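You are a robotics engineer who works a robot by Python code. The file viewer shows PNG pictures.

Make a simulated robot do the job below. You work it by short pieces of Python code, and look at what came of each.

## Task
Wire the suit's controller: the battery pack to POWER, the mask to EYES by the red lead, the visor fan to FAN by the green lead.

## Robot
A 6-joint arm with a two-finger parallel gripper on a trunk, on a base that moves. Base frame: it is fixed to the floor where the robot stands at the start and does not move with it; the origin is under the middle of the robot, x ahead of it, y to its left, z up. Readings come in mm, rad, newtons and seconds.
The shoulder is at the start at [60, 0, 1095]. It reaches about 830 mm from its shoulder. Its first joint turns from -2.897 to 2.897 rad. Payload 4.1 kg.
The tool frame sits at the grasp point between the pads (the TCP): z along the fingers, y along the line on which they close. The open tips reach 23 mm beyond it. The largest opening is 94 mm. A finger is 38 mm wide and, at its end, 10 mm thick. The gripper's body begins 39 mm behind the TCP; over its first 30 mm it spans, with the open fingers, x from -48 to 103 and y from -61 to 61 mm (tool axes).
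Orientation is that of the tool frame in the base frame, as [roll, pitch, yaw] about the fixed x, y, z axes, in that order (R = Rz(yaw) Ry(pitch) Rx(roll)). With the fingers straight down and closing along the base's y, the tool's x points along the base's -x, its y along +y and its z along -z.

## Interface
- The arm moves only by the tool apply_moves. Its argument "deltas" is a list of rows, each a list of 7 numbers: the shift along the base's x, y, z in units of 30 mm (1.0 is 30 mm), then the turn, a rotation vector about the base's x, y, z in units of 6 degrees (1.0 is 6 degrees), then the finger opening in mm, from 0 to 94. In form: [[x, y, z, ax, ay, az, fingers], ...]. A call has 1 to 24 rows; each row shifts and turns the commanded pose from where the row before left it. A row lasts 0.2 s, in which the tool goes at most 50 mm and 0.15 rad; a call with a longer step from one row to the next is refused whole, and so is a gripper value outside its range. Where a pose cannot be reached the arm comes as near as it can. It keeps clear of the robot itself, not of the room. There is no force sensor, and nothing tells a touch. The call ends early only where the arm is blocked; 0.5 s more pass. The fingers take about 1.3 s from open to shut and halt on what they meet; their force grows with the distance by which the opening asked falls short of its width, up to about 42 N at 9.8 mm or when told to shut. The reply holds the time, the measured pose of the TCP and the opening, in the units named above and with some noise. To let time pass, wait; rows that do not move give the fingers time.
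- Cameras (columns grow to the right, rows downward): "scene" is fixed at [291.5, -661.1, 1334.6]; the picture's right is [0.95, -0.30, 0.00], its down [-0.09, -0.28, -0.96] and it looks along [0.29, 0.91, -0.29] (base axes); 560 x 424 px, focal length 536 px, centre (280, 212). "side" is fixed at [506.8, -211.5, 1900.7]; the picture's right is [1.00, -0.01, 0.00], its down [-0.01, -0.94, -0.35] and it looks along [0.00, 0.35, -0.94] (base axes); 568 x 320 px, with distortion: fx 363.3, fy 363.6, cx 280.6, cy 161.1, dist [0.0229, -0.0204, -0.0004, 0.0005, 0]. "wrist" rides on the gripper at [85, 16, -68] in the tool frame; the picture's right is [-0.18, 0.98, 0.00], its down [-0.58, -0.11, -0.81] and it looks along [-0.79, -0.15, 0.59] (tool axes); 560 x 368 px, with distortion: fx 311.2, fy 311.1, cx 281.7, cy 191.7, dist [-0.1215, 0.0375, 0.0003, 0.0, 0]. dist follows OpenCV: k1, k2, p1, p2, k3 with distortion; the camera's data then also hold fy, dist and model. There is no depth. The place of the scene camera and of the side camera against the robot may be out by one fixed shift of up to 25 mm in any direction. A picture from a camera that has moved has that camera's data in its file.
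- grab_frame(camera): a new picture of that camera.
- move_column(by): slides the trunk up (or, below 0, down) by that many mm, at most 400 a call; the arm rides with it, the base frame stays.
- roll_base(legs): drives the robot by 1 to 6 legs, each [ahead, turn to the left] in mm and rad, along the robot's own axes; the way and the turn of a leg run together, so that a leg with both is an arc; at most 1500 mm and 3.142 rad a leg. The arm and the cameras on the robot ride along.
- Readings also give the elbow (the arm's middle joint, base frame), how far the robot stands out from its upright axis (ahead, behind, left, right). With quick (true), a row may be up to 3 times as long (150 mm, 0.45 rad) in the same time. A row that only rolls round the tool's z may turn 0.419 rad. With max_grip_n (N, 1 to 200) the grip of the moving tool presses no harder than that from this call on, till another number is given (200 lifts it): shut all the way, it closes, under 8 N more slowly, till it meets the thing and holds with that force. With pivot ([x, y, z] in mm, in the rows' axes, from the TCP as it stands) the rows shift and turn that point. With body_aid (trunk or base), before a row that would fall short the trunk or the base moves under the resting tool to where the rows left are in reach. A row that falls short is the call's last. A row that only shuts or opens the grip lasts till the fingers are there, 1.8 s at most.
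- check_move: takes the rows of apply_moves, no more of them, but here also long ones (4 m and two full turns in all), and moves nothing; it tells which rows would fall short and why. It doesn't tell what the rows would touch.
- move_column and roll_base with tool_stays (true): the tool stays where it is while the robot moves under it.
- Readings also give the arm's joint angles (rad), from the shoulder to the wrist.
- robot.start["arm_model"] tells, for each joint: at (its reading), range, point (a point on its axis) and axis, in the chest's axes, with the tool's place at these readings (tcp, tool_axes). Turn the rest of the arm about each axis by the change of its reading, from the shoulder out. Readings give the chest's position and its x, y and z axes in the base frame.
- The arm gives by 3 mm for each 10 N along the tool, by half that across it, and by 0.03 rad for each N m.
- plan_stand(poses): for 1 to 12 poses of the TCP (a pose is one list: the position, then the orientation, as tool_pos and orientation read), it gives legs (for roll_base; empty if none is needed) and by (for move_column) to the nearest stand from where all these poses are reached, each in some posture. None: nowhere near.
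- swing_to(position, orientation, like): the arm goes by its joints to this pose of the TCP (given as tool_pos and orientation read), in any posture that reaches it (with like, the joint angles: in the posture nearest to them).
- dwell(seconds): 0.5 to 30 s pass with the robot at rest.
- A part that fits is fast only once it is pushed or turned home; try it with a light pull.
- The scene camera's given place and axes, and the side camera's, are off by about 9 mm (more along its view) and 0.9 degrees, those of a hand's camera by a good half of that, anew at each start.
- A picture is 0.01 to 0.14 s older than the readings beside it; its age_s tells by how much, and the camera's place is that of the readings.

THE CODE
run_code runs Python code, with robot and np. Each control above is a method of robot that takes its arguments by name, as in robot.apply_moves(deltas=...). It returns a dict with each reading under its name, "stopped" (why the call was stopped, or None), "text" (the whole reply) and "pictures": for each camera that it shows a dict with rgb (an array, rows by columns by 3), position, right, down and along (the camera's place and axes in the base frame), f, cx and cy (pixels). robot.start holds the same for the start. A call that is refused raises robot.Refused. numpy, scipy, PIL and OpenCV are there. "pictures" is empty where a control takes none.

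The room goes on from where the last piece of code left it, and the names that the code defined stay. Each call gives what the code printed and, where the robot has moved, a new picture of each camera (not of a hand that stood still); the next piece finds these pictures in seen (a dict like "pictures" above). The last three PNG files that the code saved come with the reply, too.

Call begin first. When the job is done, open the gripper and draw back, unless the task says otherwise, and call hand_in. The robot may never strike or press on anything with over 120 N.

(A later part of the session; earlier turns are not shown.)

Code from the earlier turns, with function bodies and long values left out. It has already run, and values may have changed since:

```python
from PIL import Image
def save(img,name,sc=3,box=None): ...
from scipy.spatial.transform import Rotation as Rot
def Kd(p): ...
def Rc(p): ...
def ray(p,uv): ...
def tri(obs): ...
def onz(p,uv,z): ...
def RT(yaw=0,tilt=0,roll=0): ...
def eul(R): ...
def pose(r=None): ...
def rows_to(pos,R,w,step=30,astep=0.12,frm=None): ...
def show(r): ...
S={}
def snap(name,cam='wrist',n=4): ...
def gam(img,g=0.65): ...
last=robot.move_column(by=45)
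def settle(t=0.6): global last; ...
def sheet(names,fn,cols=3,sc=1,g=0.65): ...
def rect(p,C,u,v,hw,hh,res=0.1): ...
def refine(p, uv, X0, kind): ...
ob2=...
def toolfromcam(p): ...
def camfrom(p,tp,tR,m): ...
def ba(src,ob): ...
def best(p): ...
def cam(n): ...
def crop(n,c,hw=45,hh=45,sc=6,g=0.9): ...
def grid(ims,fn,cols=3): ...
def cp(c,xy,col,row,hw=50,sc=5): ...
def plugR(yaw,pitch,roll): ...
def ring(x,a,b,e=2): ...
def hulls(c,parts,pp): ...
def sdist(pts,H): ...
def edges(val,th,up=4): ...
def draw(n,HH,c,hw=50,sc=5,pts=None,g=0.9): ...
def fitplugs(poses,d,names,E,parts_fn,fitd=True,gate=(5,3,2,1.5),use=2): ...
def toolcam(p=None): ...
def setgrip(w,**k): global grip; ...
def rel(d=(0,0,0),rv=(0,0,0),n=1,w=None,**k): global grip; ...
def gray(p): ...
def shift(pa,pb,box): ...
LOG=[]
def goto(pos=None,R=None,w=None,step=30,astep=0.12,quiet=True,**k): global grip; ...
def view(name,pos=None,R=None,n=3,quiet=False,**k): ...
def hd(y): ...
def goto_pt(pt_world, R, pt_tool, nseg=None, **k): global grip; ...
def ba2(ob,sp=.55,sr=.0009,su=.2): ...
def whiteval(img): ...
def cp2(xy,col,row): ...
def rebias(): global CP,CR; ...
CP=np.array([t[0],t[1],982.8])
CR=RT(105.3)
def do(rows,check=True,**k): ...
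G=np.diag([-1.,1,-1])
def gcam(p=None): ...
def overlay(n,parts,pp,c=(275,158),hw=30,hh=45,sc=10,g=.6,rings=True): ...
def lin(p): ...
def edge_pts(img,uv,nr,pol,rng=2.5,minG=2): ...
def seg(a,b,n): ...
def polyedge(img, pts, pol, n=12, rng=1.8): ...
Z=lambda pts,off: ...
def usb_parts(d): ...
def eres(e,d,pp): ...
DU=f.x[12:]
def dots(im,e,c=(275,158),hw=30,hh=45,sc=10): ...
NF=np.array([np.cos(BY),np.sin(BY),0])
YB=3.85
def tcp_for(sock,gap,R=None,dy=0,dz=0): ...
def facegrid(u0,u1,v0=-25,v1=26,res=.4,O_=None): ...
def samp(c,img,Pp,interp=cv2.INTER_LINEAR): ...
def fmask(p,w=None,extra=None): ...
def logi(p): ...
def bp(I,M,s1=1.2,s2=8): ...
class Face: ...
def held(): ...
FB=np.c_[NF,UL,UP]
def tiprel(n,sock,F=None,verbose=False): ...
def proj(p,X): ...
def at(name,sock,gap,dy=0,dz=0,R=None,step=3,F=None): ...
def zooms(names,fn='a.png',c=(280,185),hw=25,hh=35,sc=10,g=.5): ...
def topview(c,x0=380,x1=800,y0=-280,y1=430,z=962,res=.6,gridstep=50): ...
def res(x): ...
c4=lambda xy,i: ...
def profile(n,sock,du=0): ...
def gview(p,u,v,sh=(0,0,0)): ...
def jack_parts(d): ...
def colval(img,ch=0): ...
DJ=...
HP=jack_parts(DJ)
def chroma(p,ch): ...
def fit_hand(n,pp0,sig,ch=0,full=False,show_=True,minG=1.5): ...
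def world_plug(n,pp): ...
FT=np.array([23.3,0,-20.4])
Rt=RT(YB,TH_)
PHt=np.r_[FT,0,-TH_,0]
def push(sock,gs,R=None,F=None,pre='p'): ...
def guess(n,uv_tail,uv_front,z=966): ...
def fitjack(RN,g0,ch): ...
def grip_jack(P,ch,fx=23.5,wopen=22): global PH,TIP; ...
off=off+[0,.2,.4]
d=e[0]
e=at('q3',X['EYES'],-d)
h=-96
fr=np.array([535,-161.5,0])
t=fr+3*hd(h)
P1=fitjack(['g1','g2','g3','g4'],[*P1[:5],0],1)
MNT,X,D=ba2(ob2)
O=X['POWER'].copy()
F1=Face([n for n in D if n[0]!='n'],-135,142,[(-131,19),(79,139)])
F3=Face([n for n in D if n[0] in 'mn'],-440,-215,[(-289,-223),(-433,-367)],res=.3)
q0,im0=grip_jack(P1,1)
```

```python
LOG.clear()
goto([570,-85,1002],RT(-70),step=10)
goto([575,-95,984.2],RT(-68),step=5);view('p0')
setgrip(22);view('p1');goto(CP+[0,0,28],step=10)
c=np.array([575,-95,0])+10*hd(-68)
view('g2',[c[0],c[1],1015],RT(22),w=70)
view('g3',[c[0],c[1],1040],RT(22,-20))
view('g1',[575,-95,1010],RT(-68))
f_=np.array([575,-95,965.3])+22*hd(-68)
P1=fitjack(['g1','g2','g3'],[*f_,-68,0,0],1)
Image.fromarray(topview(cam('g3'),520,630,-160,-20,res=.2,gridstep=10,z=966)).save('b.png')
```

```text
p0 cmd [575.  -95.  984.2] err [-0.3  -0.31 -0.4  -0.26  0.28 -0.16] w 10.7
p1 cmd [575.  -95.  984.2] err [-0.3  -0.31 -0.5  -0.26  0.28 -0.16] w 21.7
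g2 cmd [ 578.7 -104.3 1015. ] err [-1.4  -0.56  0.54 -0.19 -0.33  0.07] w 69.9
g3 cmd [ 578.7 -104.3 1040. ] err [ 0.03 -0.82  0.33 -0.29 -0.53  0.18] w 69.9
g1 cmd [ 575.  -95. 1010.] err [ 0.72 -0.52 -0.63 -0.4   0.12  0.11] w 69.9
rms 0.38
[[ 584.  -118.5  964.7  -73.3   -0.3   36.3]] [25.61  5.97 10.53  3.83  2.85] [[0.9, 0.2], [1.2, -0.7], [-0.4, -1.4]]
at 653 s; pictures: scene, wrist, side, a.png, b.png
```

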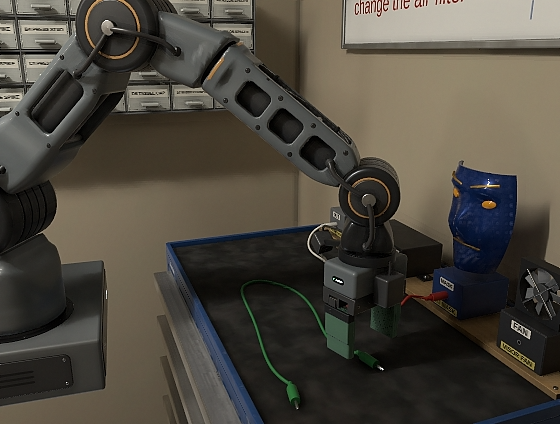

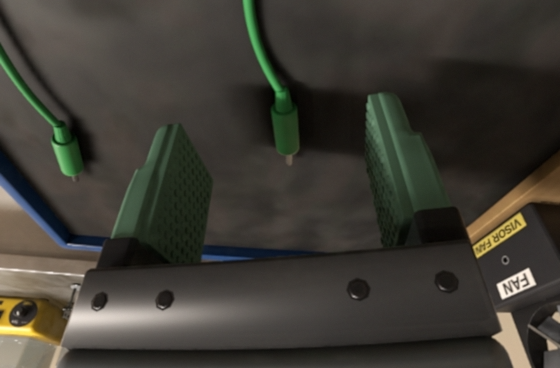

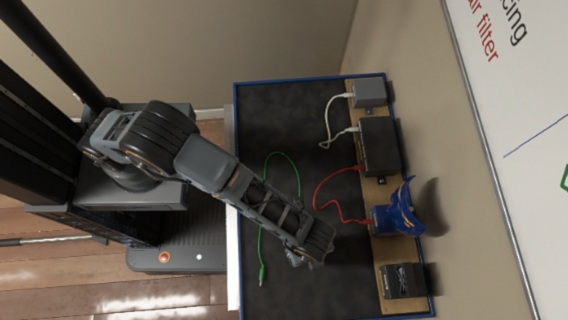

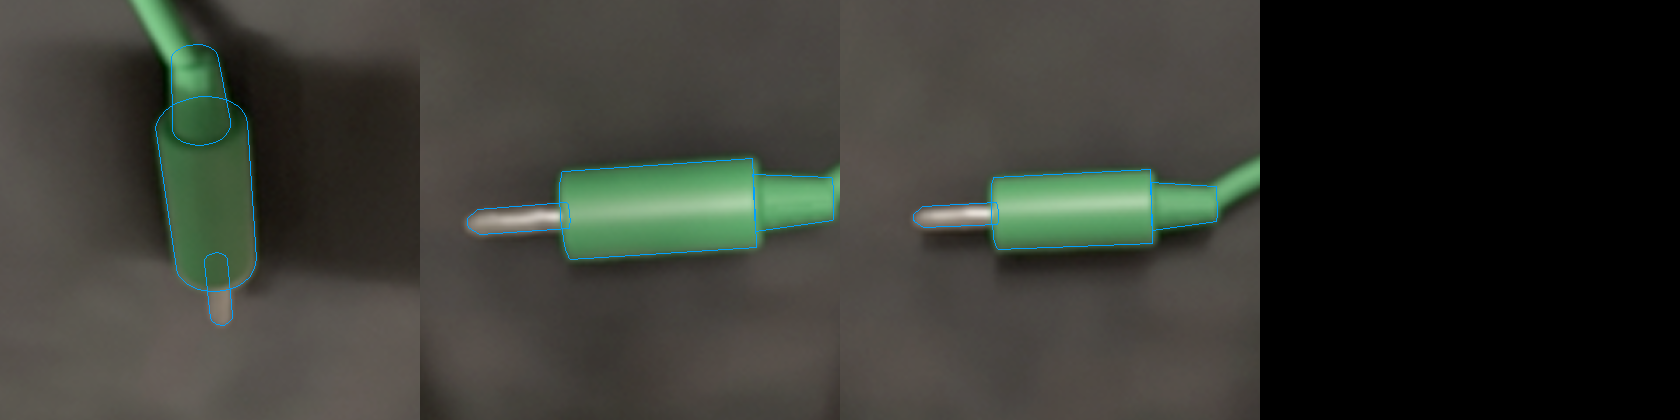

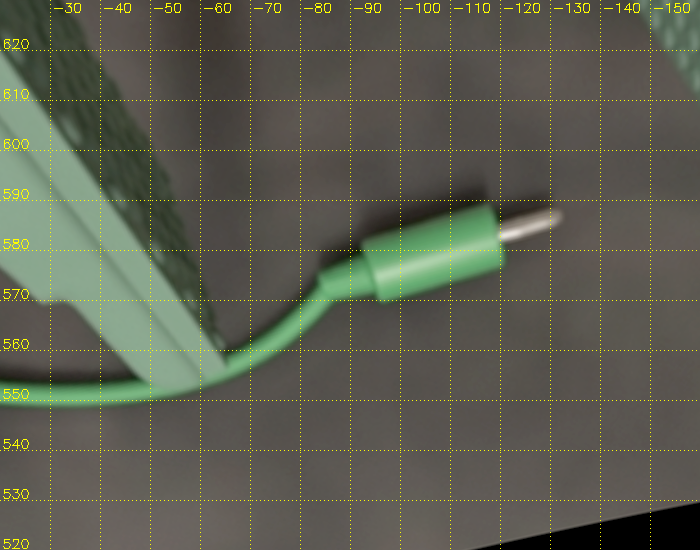

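```python
rebias()
P1[4]=0
q0,im0=grip_jack(P1,1,fx=22.8,wopen=24)
grid([im0,overlay('a1',HP,[q0[0],0,-17.2,0,-1,0],c=(275,165),hh=50),overlay('a3',HP,[q0[0],0,-17.2,0,-1,0],c=(275,165),hh=50)],'a.png',3)
```

```text
bias [-0.25 -0.51 -0.13 -0.28 -0.04  0.01]
23.9
a0 cmd [577.4 -96.7 983.2] err [-0.01  0.33  0.12 -0.27  0.23  0.02] w 23.9
a1 cmd [577.4 -96.7 983.2] err [ 0.09  0.33 -0.03 -0.27  0.22  0.02] w 11.2
a2 cmd [577.4 -96.7 991.2] err [-0.73  0.27 -0.69 -0.29  0.17  0.06] w 11.2
a3 cmd [ 577.4  -96.7 1001.2] err [ 0.09  0.35  0.11 -0.3   0.22  0.01] w 10.9
a0 [ 21.16   0.05 -17.05  -0.88  -3.48   0.  ] tip [ 35.13  -0.16 -17.9 ] 87 19
at 665 s; pictures: scene, wrist, side, a.png
```

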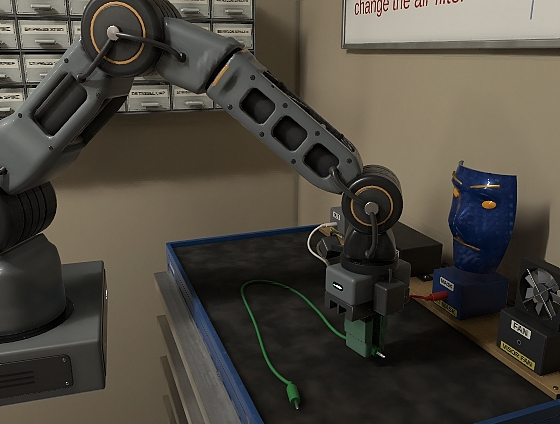

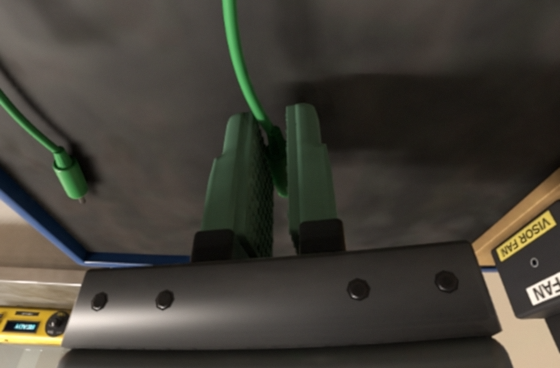

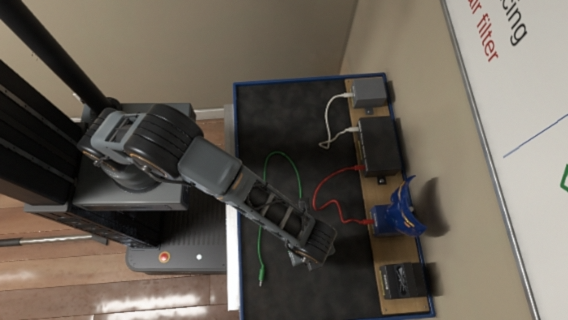

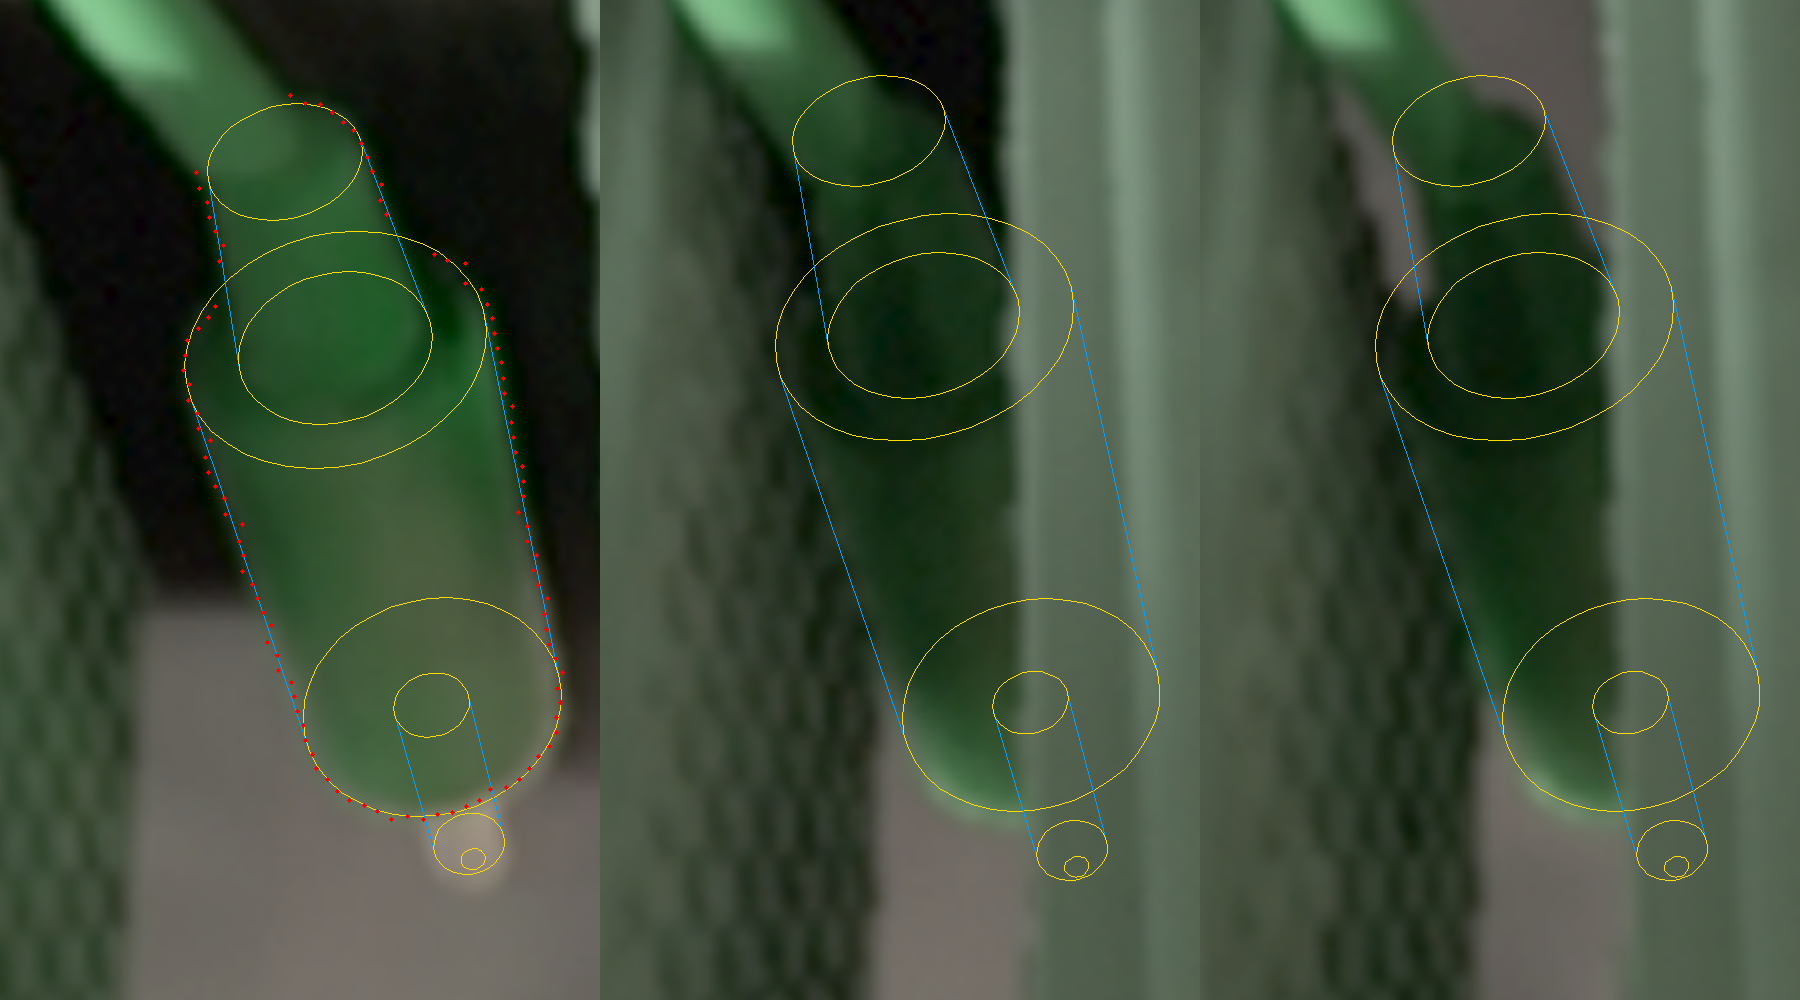

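```python
PH=np.array([21.7,0,-17.05,0,-2,0]);TIP=np.array([35.9,0,-17.55]);off=np.array([.3,0,0.])
goto([585,-60,1060],RT(-50),step=15)
goto([600,60,1090],RT(-20),step=15)
goto([640,180,1070],RT(0),step=15)
goto([675,191,1030],RT(YB),step=12)
e=at('i0',X['FAN'],10,step=8)
off=off-(e-[-10,0,0])*.7;print(off)
e=at('i1',X['FAN'],2)
grid([overlay(n,HP,PH,c=(275,165),hh=50) for n in('i0','i1')],'a.png',2)
```

```text
i0 tip-sock [-10.18  -0.47  -0.12] true-cmd [-0.54 -0.36 -0.24] ypr [-0.01 -0.18 -0.31] ncc 0.67 w 10.9
[0.42666287 0.32797196 0.0857524 ]
i1 tip-sock [-2.49 -0.18  0.  ] true-cmd [-0.94 -0.4  -0.14] ypr [-0.01 -0.09 -0.31] ncc 0.76 w 10.9
at 675 s; pictures: scene, wrist, side, a.png
```

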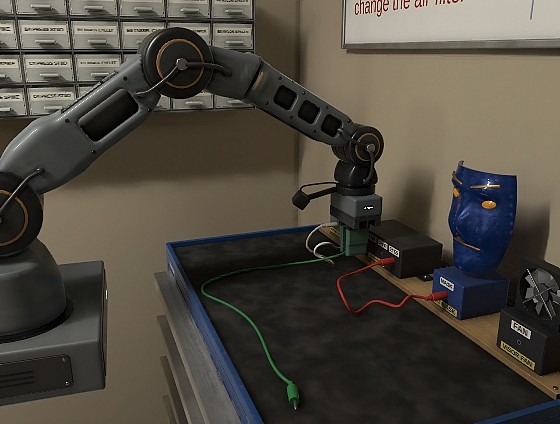

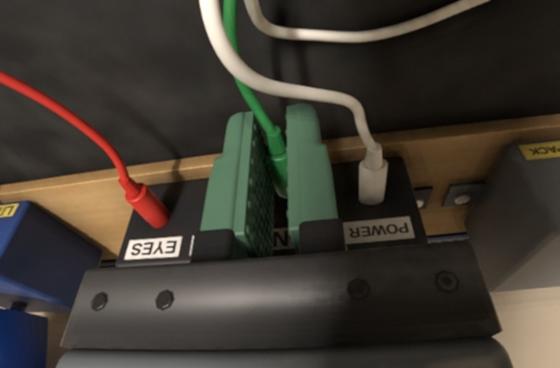

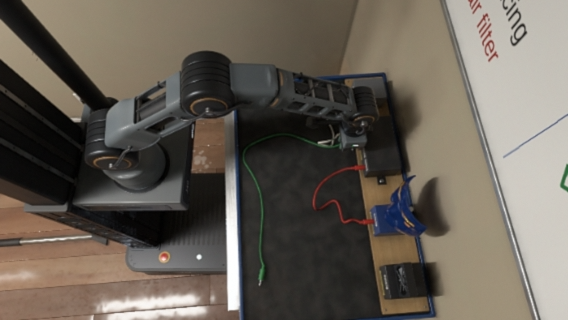

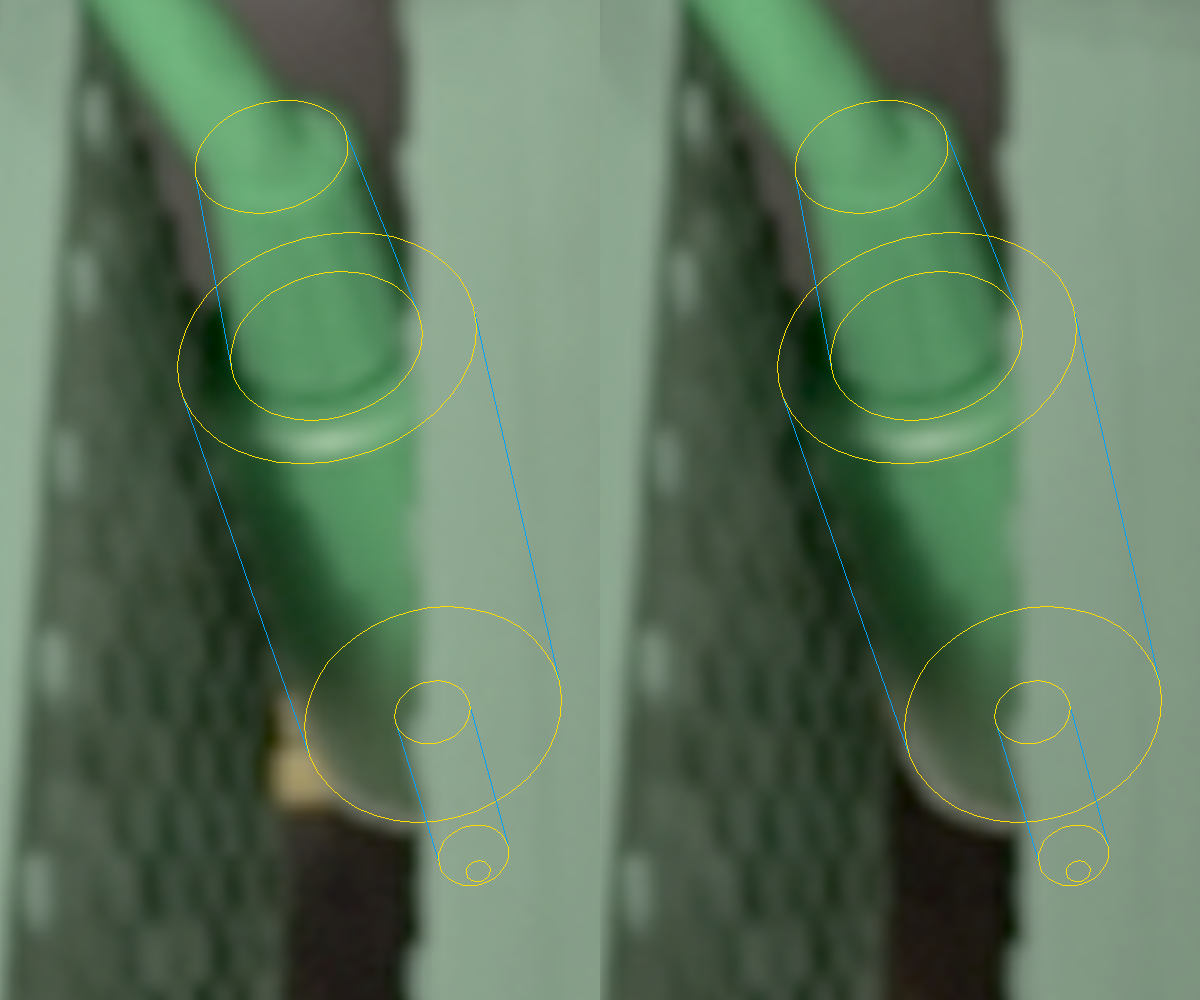

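```python
ps=snap('sc','scene',8);pd=snap('sd','side',8)
grid([crop(ps,(335,250),50,40,8,.6),crop(pd,(335,135),50,40,8,.6)],'a.png',2)
save(np.hstack([gam(S['i0']['rgb'])[:200,150:450],gam(S['i1']['rgb'])[:200,150:450]]),'b.png',2.7)
```

```text
at 675 s; pictures: a.png, b.png
```

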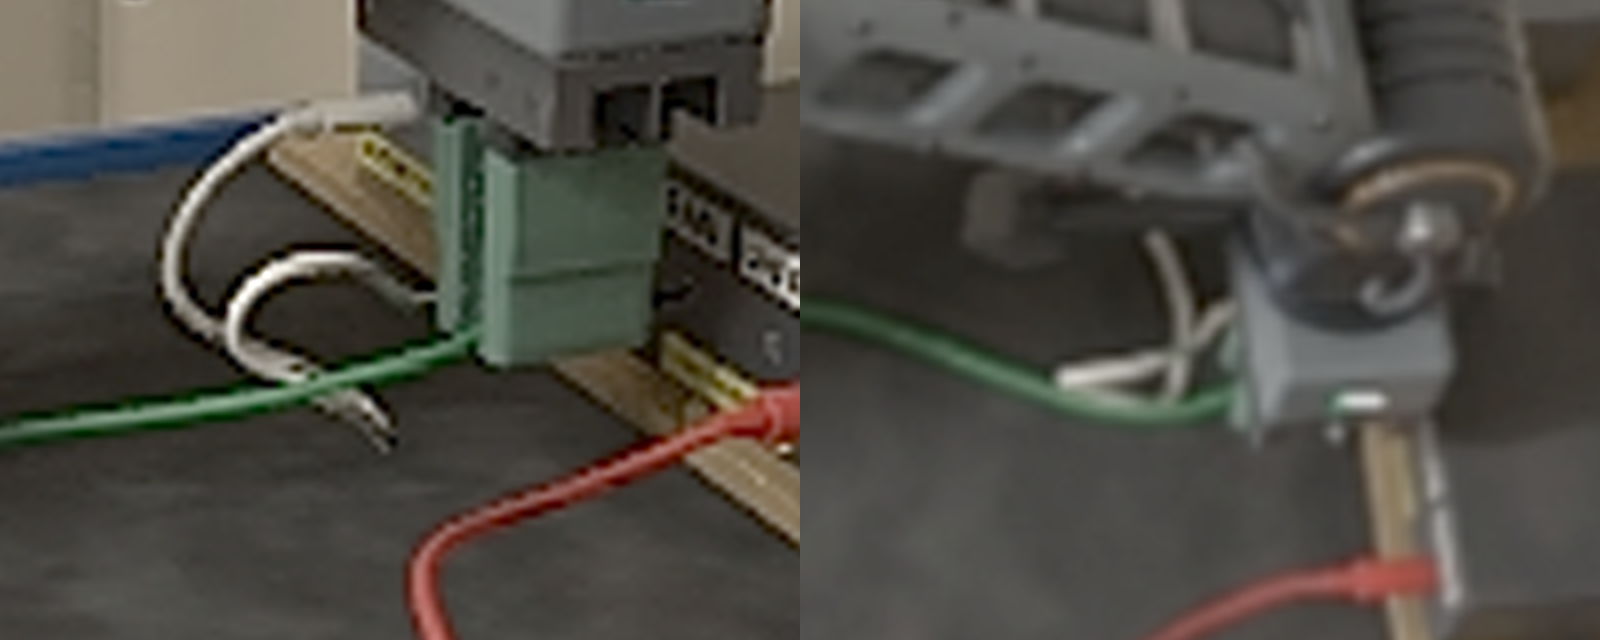

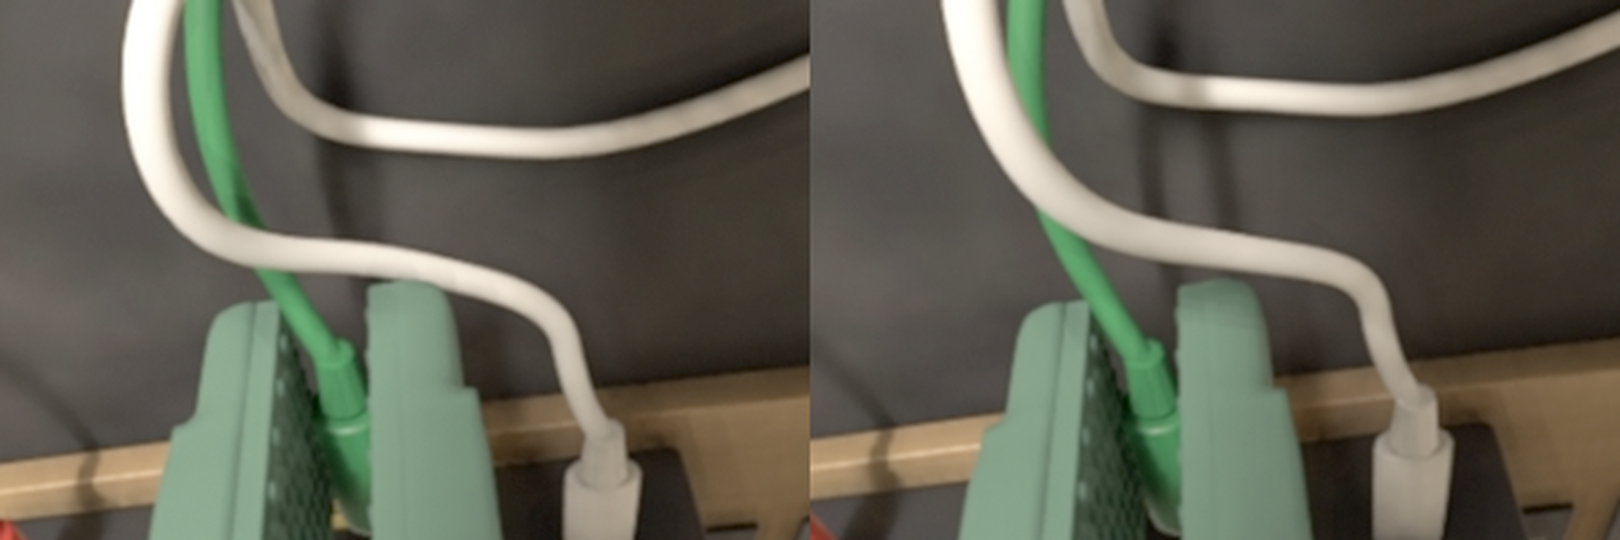

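```python
PLUGGED={'OUT':usb_parts(DU),'POWER':usb_parts(DU),'MASK':jack_parts(DJ),'EYES':jack_parts(DJ)}
def occl(p):
    c=camfrom(p,*best(p),MNT);out=held()
    for k,parts in PLUGGED.items():
        if (X[k]-c['position'])@c['along']>40:
            for H in hulls(c,parts[:2],np.r_[X[k],YB,0,0]):
                m=H.mean(0);d=H-m;out.append(H+d/np.linalg.norm(d,axis=1)[:,None]*3)
    return out
def tiprel(n,sock,F=None,verbose=False):
    p=S[n];t,R=(F or F1).locate(p,occl(p),verbose);e=(t+R@G@TIP-sock)@FB
    ang=Rot.from_matrix(FB.T@R@G).as_euler('ZYX',degrees=True)
    print(n,'tip-sock',e.round(2),'true-cmd',((t-p['cp'])@FB).round(2),'ypr',ang.round(2),'ncc',p['ncc'].round(2),'w',p['w']);return e
TIP=np.array([36.5,0,-17.6]);PH=np.array([22.3,0,-17.3,0,-1.2,0])
tiprel('i1',X['FAN'])
off=np.array([.7,.4,.15])
e=push(X['FAN'],(-1.5,-4,-7,-9.5,-11))
```

```text
i1 tip-sock [-1.88 -0.18 -0.06] true-cmd [-0.93 -0.41 -0.16] ypr [-0.01 -0.09 -0.31] ncc 0.98 w 10.9
p0 tip-sock [1.26 0.6  0.49] true-cmd [-0.98  0.32  0.25] ypr [-0.03 -0.14 -0.32] ncc 0.98 w 10.9
p1 tip-sock [3.02 0.09 0.1 ] true-cmd [-1.72 -0.28 -0.14] ypr [ 0.08 -0.14 -0.28] ncc 0.97 w 10.9
p2 tip-sock [6.83 0.1  0.05] true-cmd [-0.93 -0.19 -0.23] ypr [-0.02 -0.2  -0.32] ncc 0.97 w 10.9
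p3 tip-sock [7.56 0.1  0.05] true-cmd [-2.66 -0.18 -0.13] ypr [-0.03 -0.05 -0.33] ncc 0.97 w 10.9
p4 tip-sock [8.4  0.11 0.06] true-cmd [-3.28 -0.17 -0.05] ypr [-0.03  0.07 -0.33] ncc 0.98 w 10.9
at 680 s; pictures: scene, wrist, side
```

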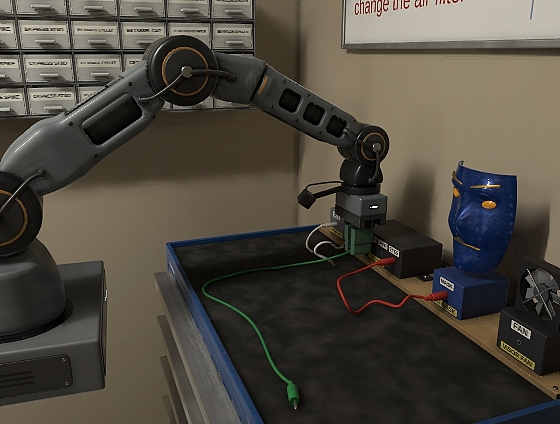

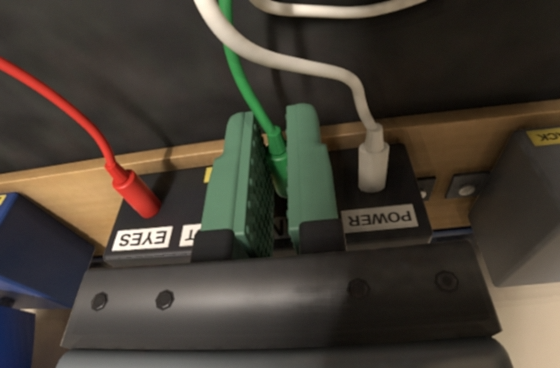

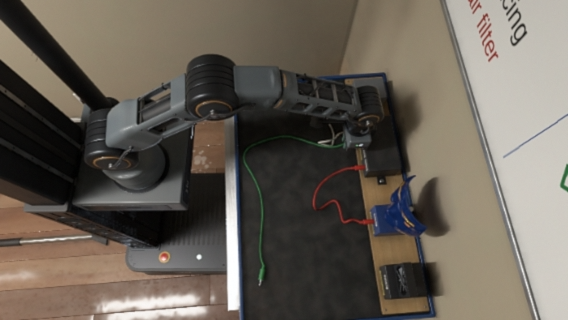

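```python
e=at('p5',X['FAN'],-12);dep=e[0]
e=at('p6',X['FAN'],-dep)
setgrip(22);view('rel',n=6)
im1=overlay('rel',HP,PH,c=(275,165),hh=50)
front=X['FAN']-(14.2-dep)*NF
goto_pt(front+np.array([.6,.3,.3])@FB.T,Rt,G@FT,step=3,astep=.06)
view('t0',n=6)
grid([im1,overlay('t0',HP,PHt,c=(275,165),hh=50)],'a.png',2)
```

```text
p5 tip-sock [8.84 0.1  0.04] true-cmd [-3.8  -0.21  0.02] ypr [ 0.    0.19 -0.31] ncc 0.98 w 10.9
p6 tip-sock [8.86 0.1  0.06] true-cmd [-0.75 -0.17 -0.23] ypr [-0.04 -0.22 -0.32] ncc 0.98 w 10.9
rel cmd [ 701.9  194.1 1013.4] err [-0.29  0.   -0.9  -0.3  -0.25 -0.05] w 22.0
t0 cmd [ 694.9  193.5 1006.2] err [-1.26 -0.04  1.52 -0.04 -0.07 -0.03] w 22.0
at 686 s; pictures: scene, wrist, side, a.png
```

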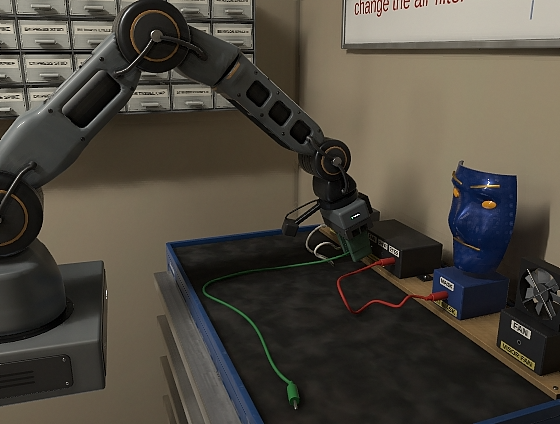

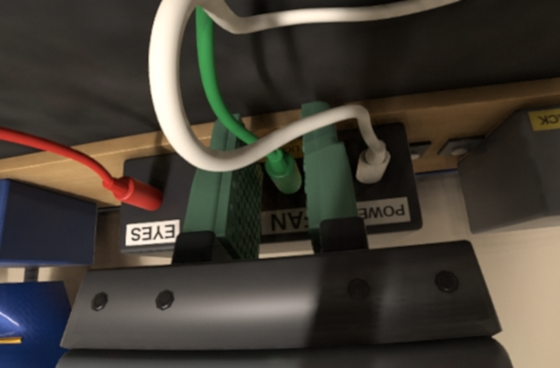

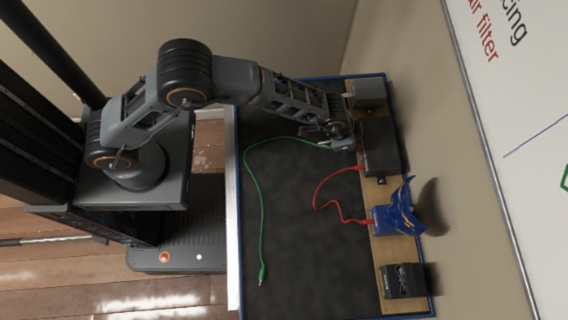

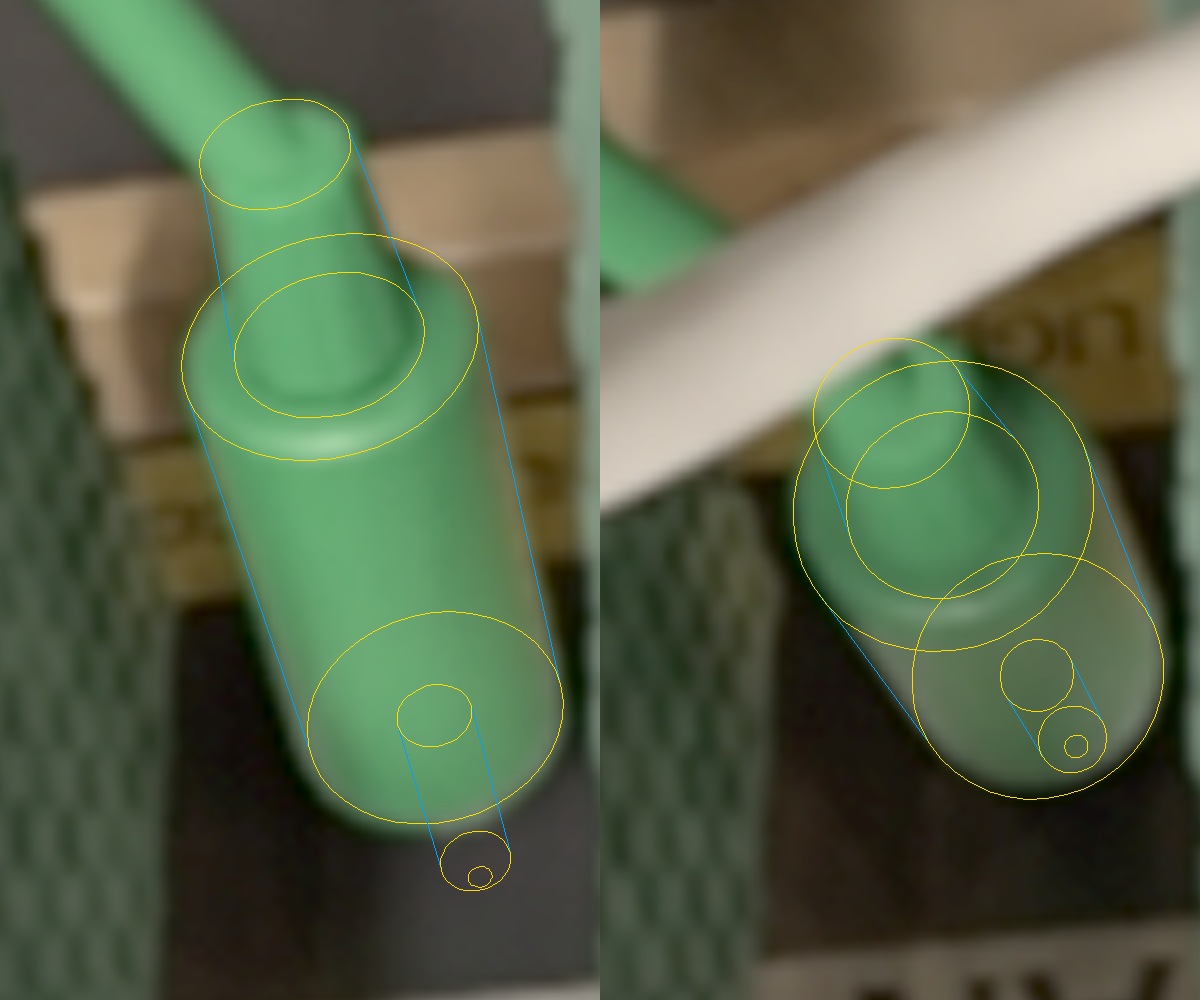

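```python
goto(CP+[0,0,-.8])
setgrip(0,max_grip_n=30);view('t1',n=6)
PH=PHt.copy()
t_,R_=F1.locate(S['t1'],occl(S['t1']),True)
TIP=(R_@G).T@(X['FAN']+dep*NF-t_);AX=(R_@G).T@NF;print(TIP,AX,np.degrees(np.arcsin(AX[2])))
PH=np.r_[TIP-14.2*AX,0,np.degrees(np.arcsin(AX[2])),0]
off=-(t_-CP)@FB
for g in(-6,-3,4):
    e=at('o%d'%g,X['FAN'],g,R=Rt)
goto(tcp_for(X['FAN'],8,Rt,-25,10),Rt,step=6)
view('o9',tcp_for(X['FAN'],15,Rt,-35,65),Rt,step=8)
grid([overlay(n,HP,PH,c=(275,165),hh=50) for n in('t1','o9')],'a.png',2)
```

```text
t1 cmd [ 694.9  193.5 1005.4] err [-1.11 -0.21 -0.21  0.03 -0.   -0.12] w 10.6
corr [ 0.02  0.22  0.49 -0.34 -0.02  0.04] ncc 0.91 sd [0.08 0.04 0.04]
[ 37.00036072  -0.29093061 -25.70683621] [ 0.92715534  0.00186101 -0.37467253] -22.004074753782803
o-6 tip-sock [ 8.05 -0.08 -0.01] true-cmd [0.93 0.07 0.13] ypr [ -0.01 -22.19  -0.12] ncc 0.91 w 10.6
o-3 tip-sock [ 3.77 -0.12 -0.05] true-cmd [-0.32  0.05  0.2 ] ypr [ -0.03 -22.05  -0.14] ncc 0.93 w 10.6
o4 tip-sock [-3.44 -0.84 -0.4 ] true-cmd [-0.53 -0.65 -0.14] ypr [ -0.03 -22.03  -0.17] ncc 0.92 w 10.6
o9 cmd [ 672.4  156.9 1070.6] err [ 0.14 -1.    0.74 -0.18 -0.05 -0.13] w 10.6
at 697 s; pictures: scene, wrist, side, a.png
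```

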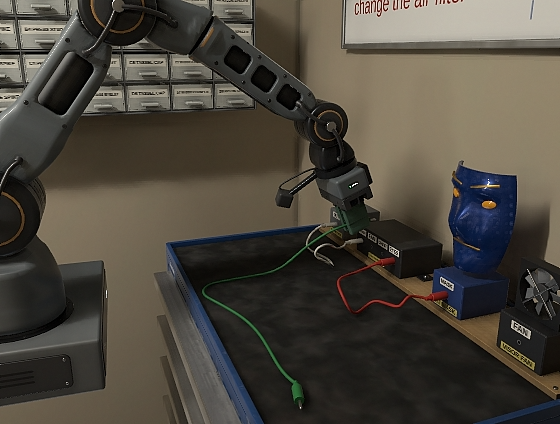

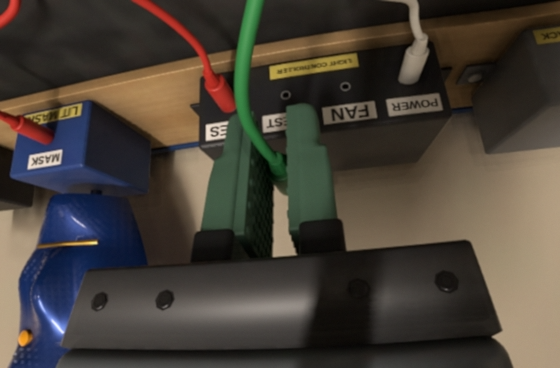

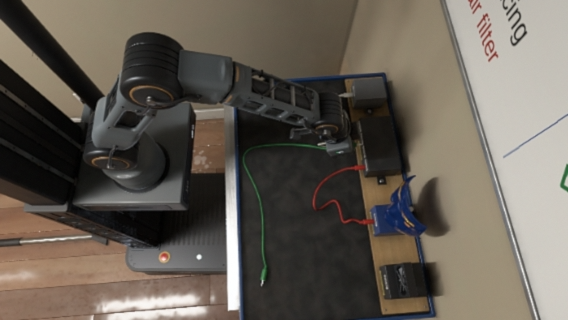

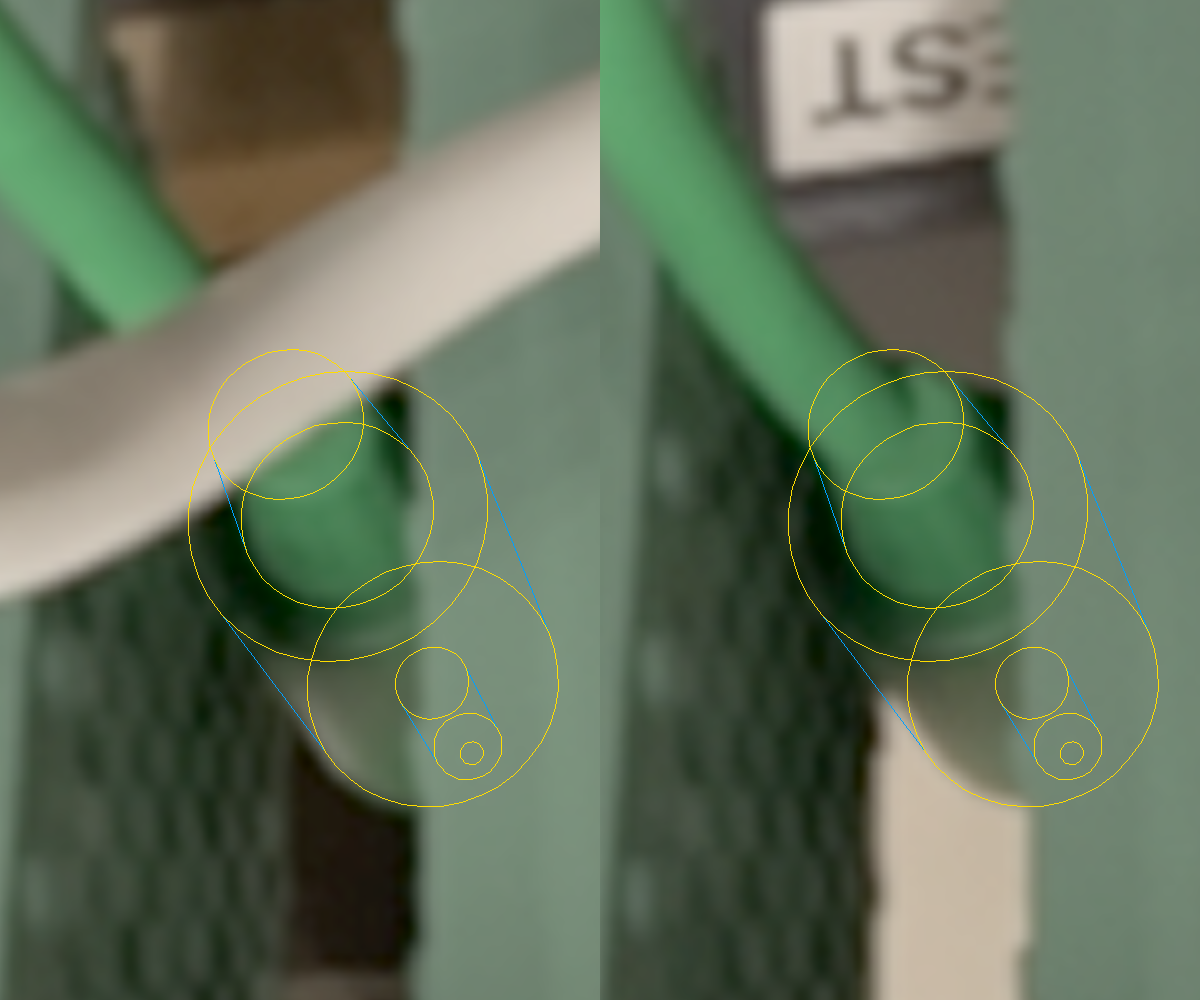

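```python
TIP[1]=-.15
goto([600,110,1100],Rt,step=15);goto([600,-80,1090],Rt,step=15)
goto(tcp_for(X['VFAN'],40,Rt,0,30),Rt,step=15)
print(robot.check_move(deltas=rows_to(tcp_for(X['VFAN'],-22,Rt),Rt,0,frm=(CP,CR)))['text'])
off=np.array([.6,.3,0.])
e=at('i0',X['VFAN'],10,R=Rt,step=8,F=F3);print(S['i0']['sd'])
off=off-(e-[-10,0,0])*.7;print(off)
e=at('i1',X['VFAN'],2,R=Rt,F=F3)
grid([overlay(n,HP,PH,c=(275,165),hh=50) for n in('i0','i1')],'a.png',2)
```

```text
every row is in reach
i0 tip-sock [-9.6   0.83  1.22] true-cmd [-0.21  0.62  1.21] ypr [ -0.03 -22.02  -0.14] ncc 0.96 w 10.6
[0.15904143 0.09216378 0.08196873]
[ 0.3216659  -0.28154206 -0.85534106]
i1 tip-sock [-1.87  0.17  0.29] true-cmd [-0.18  0.59  1.18] ypr [ -0.07 -21.96  -0.18] ncc 0.96 w 10.6
at 707 s; pictures: scene, wrist, side, a.png
```

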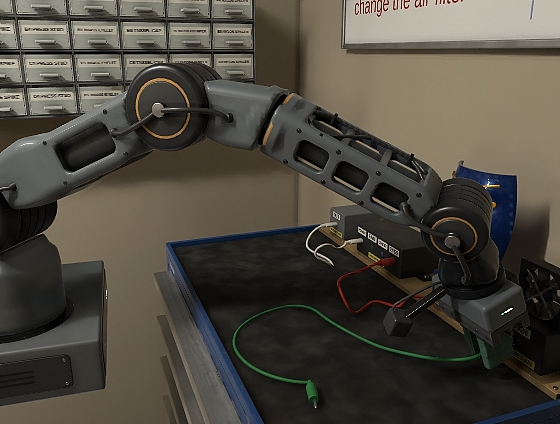

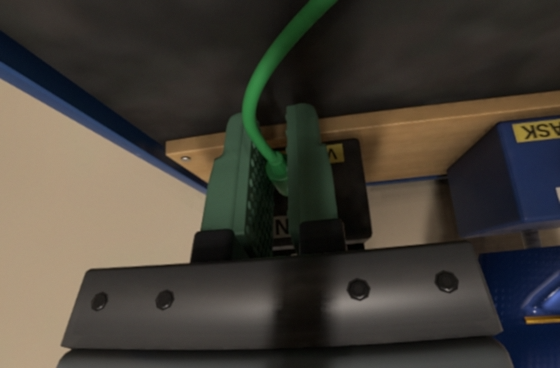

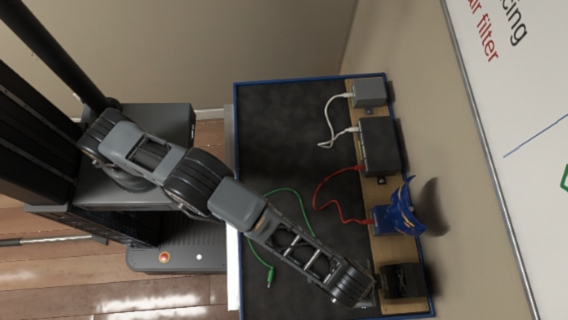

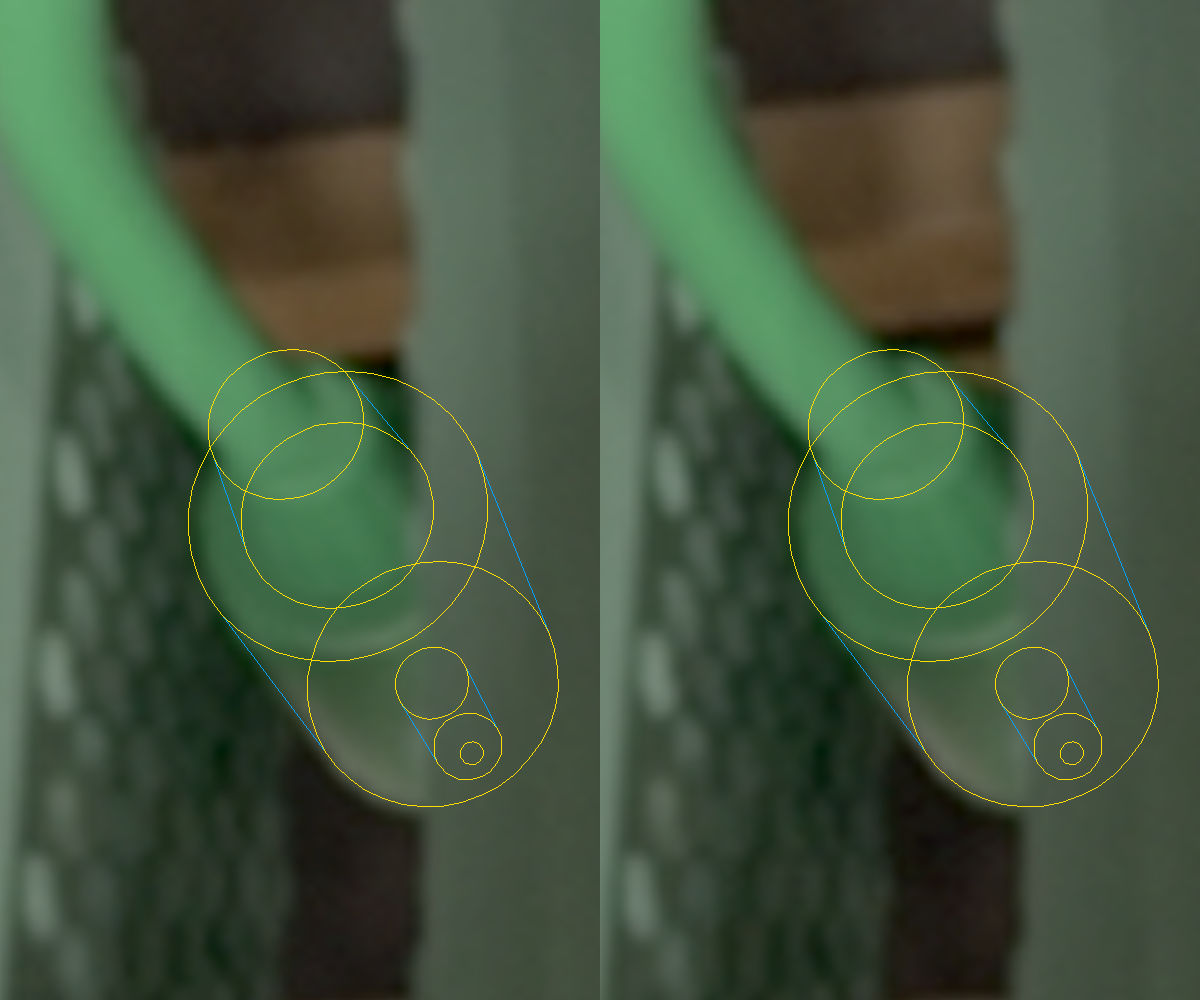

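```python
off=off+[0,-.1,-.2]
e=push(X['VFAN'],(-1.5,-4,-7,-10,-13,-15,-17,-19,-20.5),Rt,F3)
```

```text
p0 tip-sock [ 1.38 -0.09 -0.02] true-cmd [-0.44  0.41  1.04] ypr [ -0.05 -21.99  -0.17] ncc 0.96 w 10.6
p1 tip-sock [ 3.87 -0.09 -0.35] true-cmd [-0.47  0.41  0.64] ypr [ -0.1  -22.09  -0.08] ncc 0.94 w 10.7
p2 tip-sock [ 6.2  -0.09 -0.23] true-cmd [-1.12  0.37  0.86] ypr [  0.01 -21.95  -0.19] ncc 0.94 w 10.7
p3 tip-sock [ 8.28 -0.09 -0.23] true-cmd [-2.01  0.33  0.94] ypr [  0.01 -21.85  -0.12] ncc 0.94 w 10.7
p4 tip-sock [ 9.7  -0.12 -0.25] true-cmd [-3.58  0.26  1.01] ypr [  0.03 -21.73  -0.03] ncc 0.94 w 10.7
p5 tip-sock [12.29 -0.08 -0.27] true-cmd [-2.99  0.34  0.98] ypr [ -0.03 -21.75  -0.04] ncc 0.93 w 10.7
p6 tip-sock [14.31 -0.11 -0.31] true-cmd [-2.97  0.26  0.94] ypr [  0.   -21.74   0.04] ncc 0.9 w 10.7
p7 tip-sock [14.71 -0.1  -0.22] true-cmd [-4.56  0.25  1.07] ypr [  0.05 -21.69  -0.01] ncc 0.91 w 10.7
p8 tip-sock [14.71 -0.12 -0.25] true-cmd [-6.04  0.25  1.12] ypr [  0.   -21.6    0.03] ncc 0.91 w 10.7
at 716 s; pictures: scene, wrist, side
```

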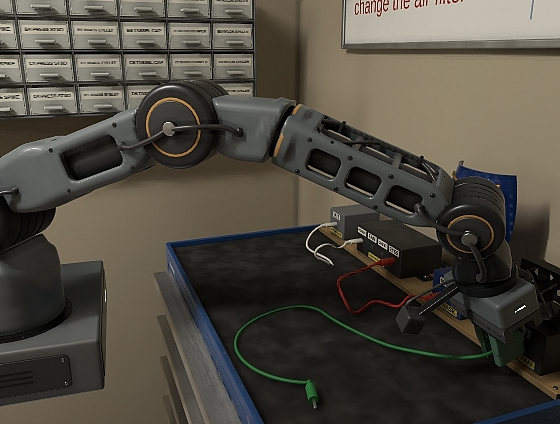

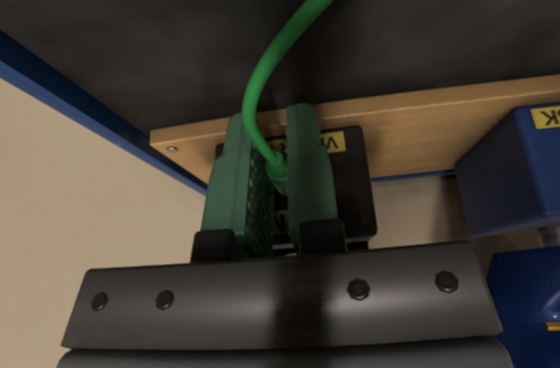

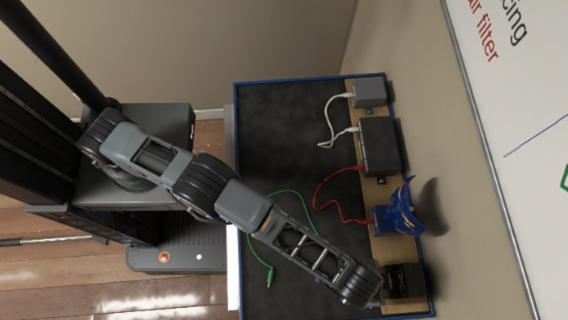

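```python
d=e[0]
e=at('q2',X['VFAN'],-d+1.7,R=Rt,F=F3);e=at('q3',X['VFAN'],-d,R=Rt,F=F3)
LOG.clear();PLUGGED['VFAN']=jack_parts(DJ)
setgrip(26);view('rel4');goto(CP+CR@[0,0,-50.],step=10)
goto([600,-120,1080],RT(0),w=94)
LOG.clear()
view('g3',[495,-150,1040],RT(0,-20))
Image.fromarray(topview(cam('g3'),430,550,-220,-70,res=.2,gridstep=10,z=966)).save('b.png')
```

```text
q2 tip-sock [14.81 -0.06 -0.27] true-cmd [1.47 0.44 0.75] ypr [ -0.04 -22.04  -0.2 ] ncc 0.9 w 10.8
q3 tip-sock [14.87 -0.07 -0.29] true-cmd [-0.17  0.34  0.73] ypr [  0.03 -22.05  -0.12] ncc 0.9 w 10.6
rel4 cmd [ 724.3 -168.4 1004.8] err [ 0.48 -0.11  0.34 -0.1  -0.05 -0.01] w 25.7
g3 cmd [ 495. -150. 1040.] err [ 0.61 -0.67 -0.14 -0.11 -0.22  0.16] w 93.7
at 725 s; pictures: scene, wrist, side, b.png
```

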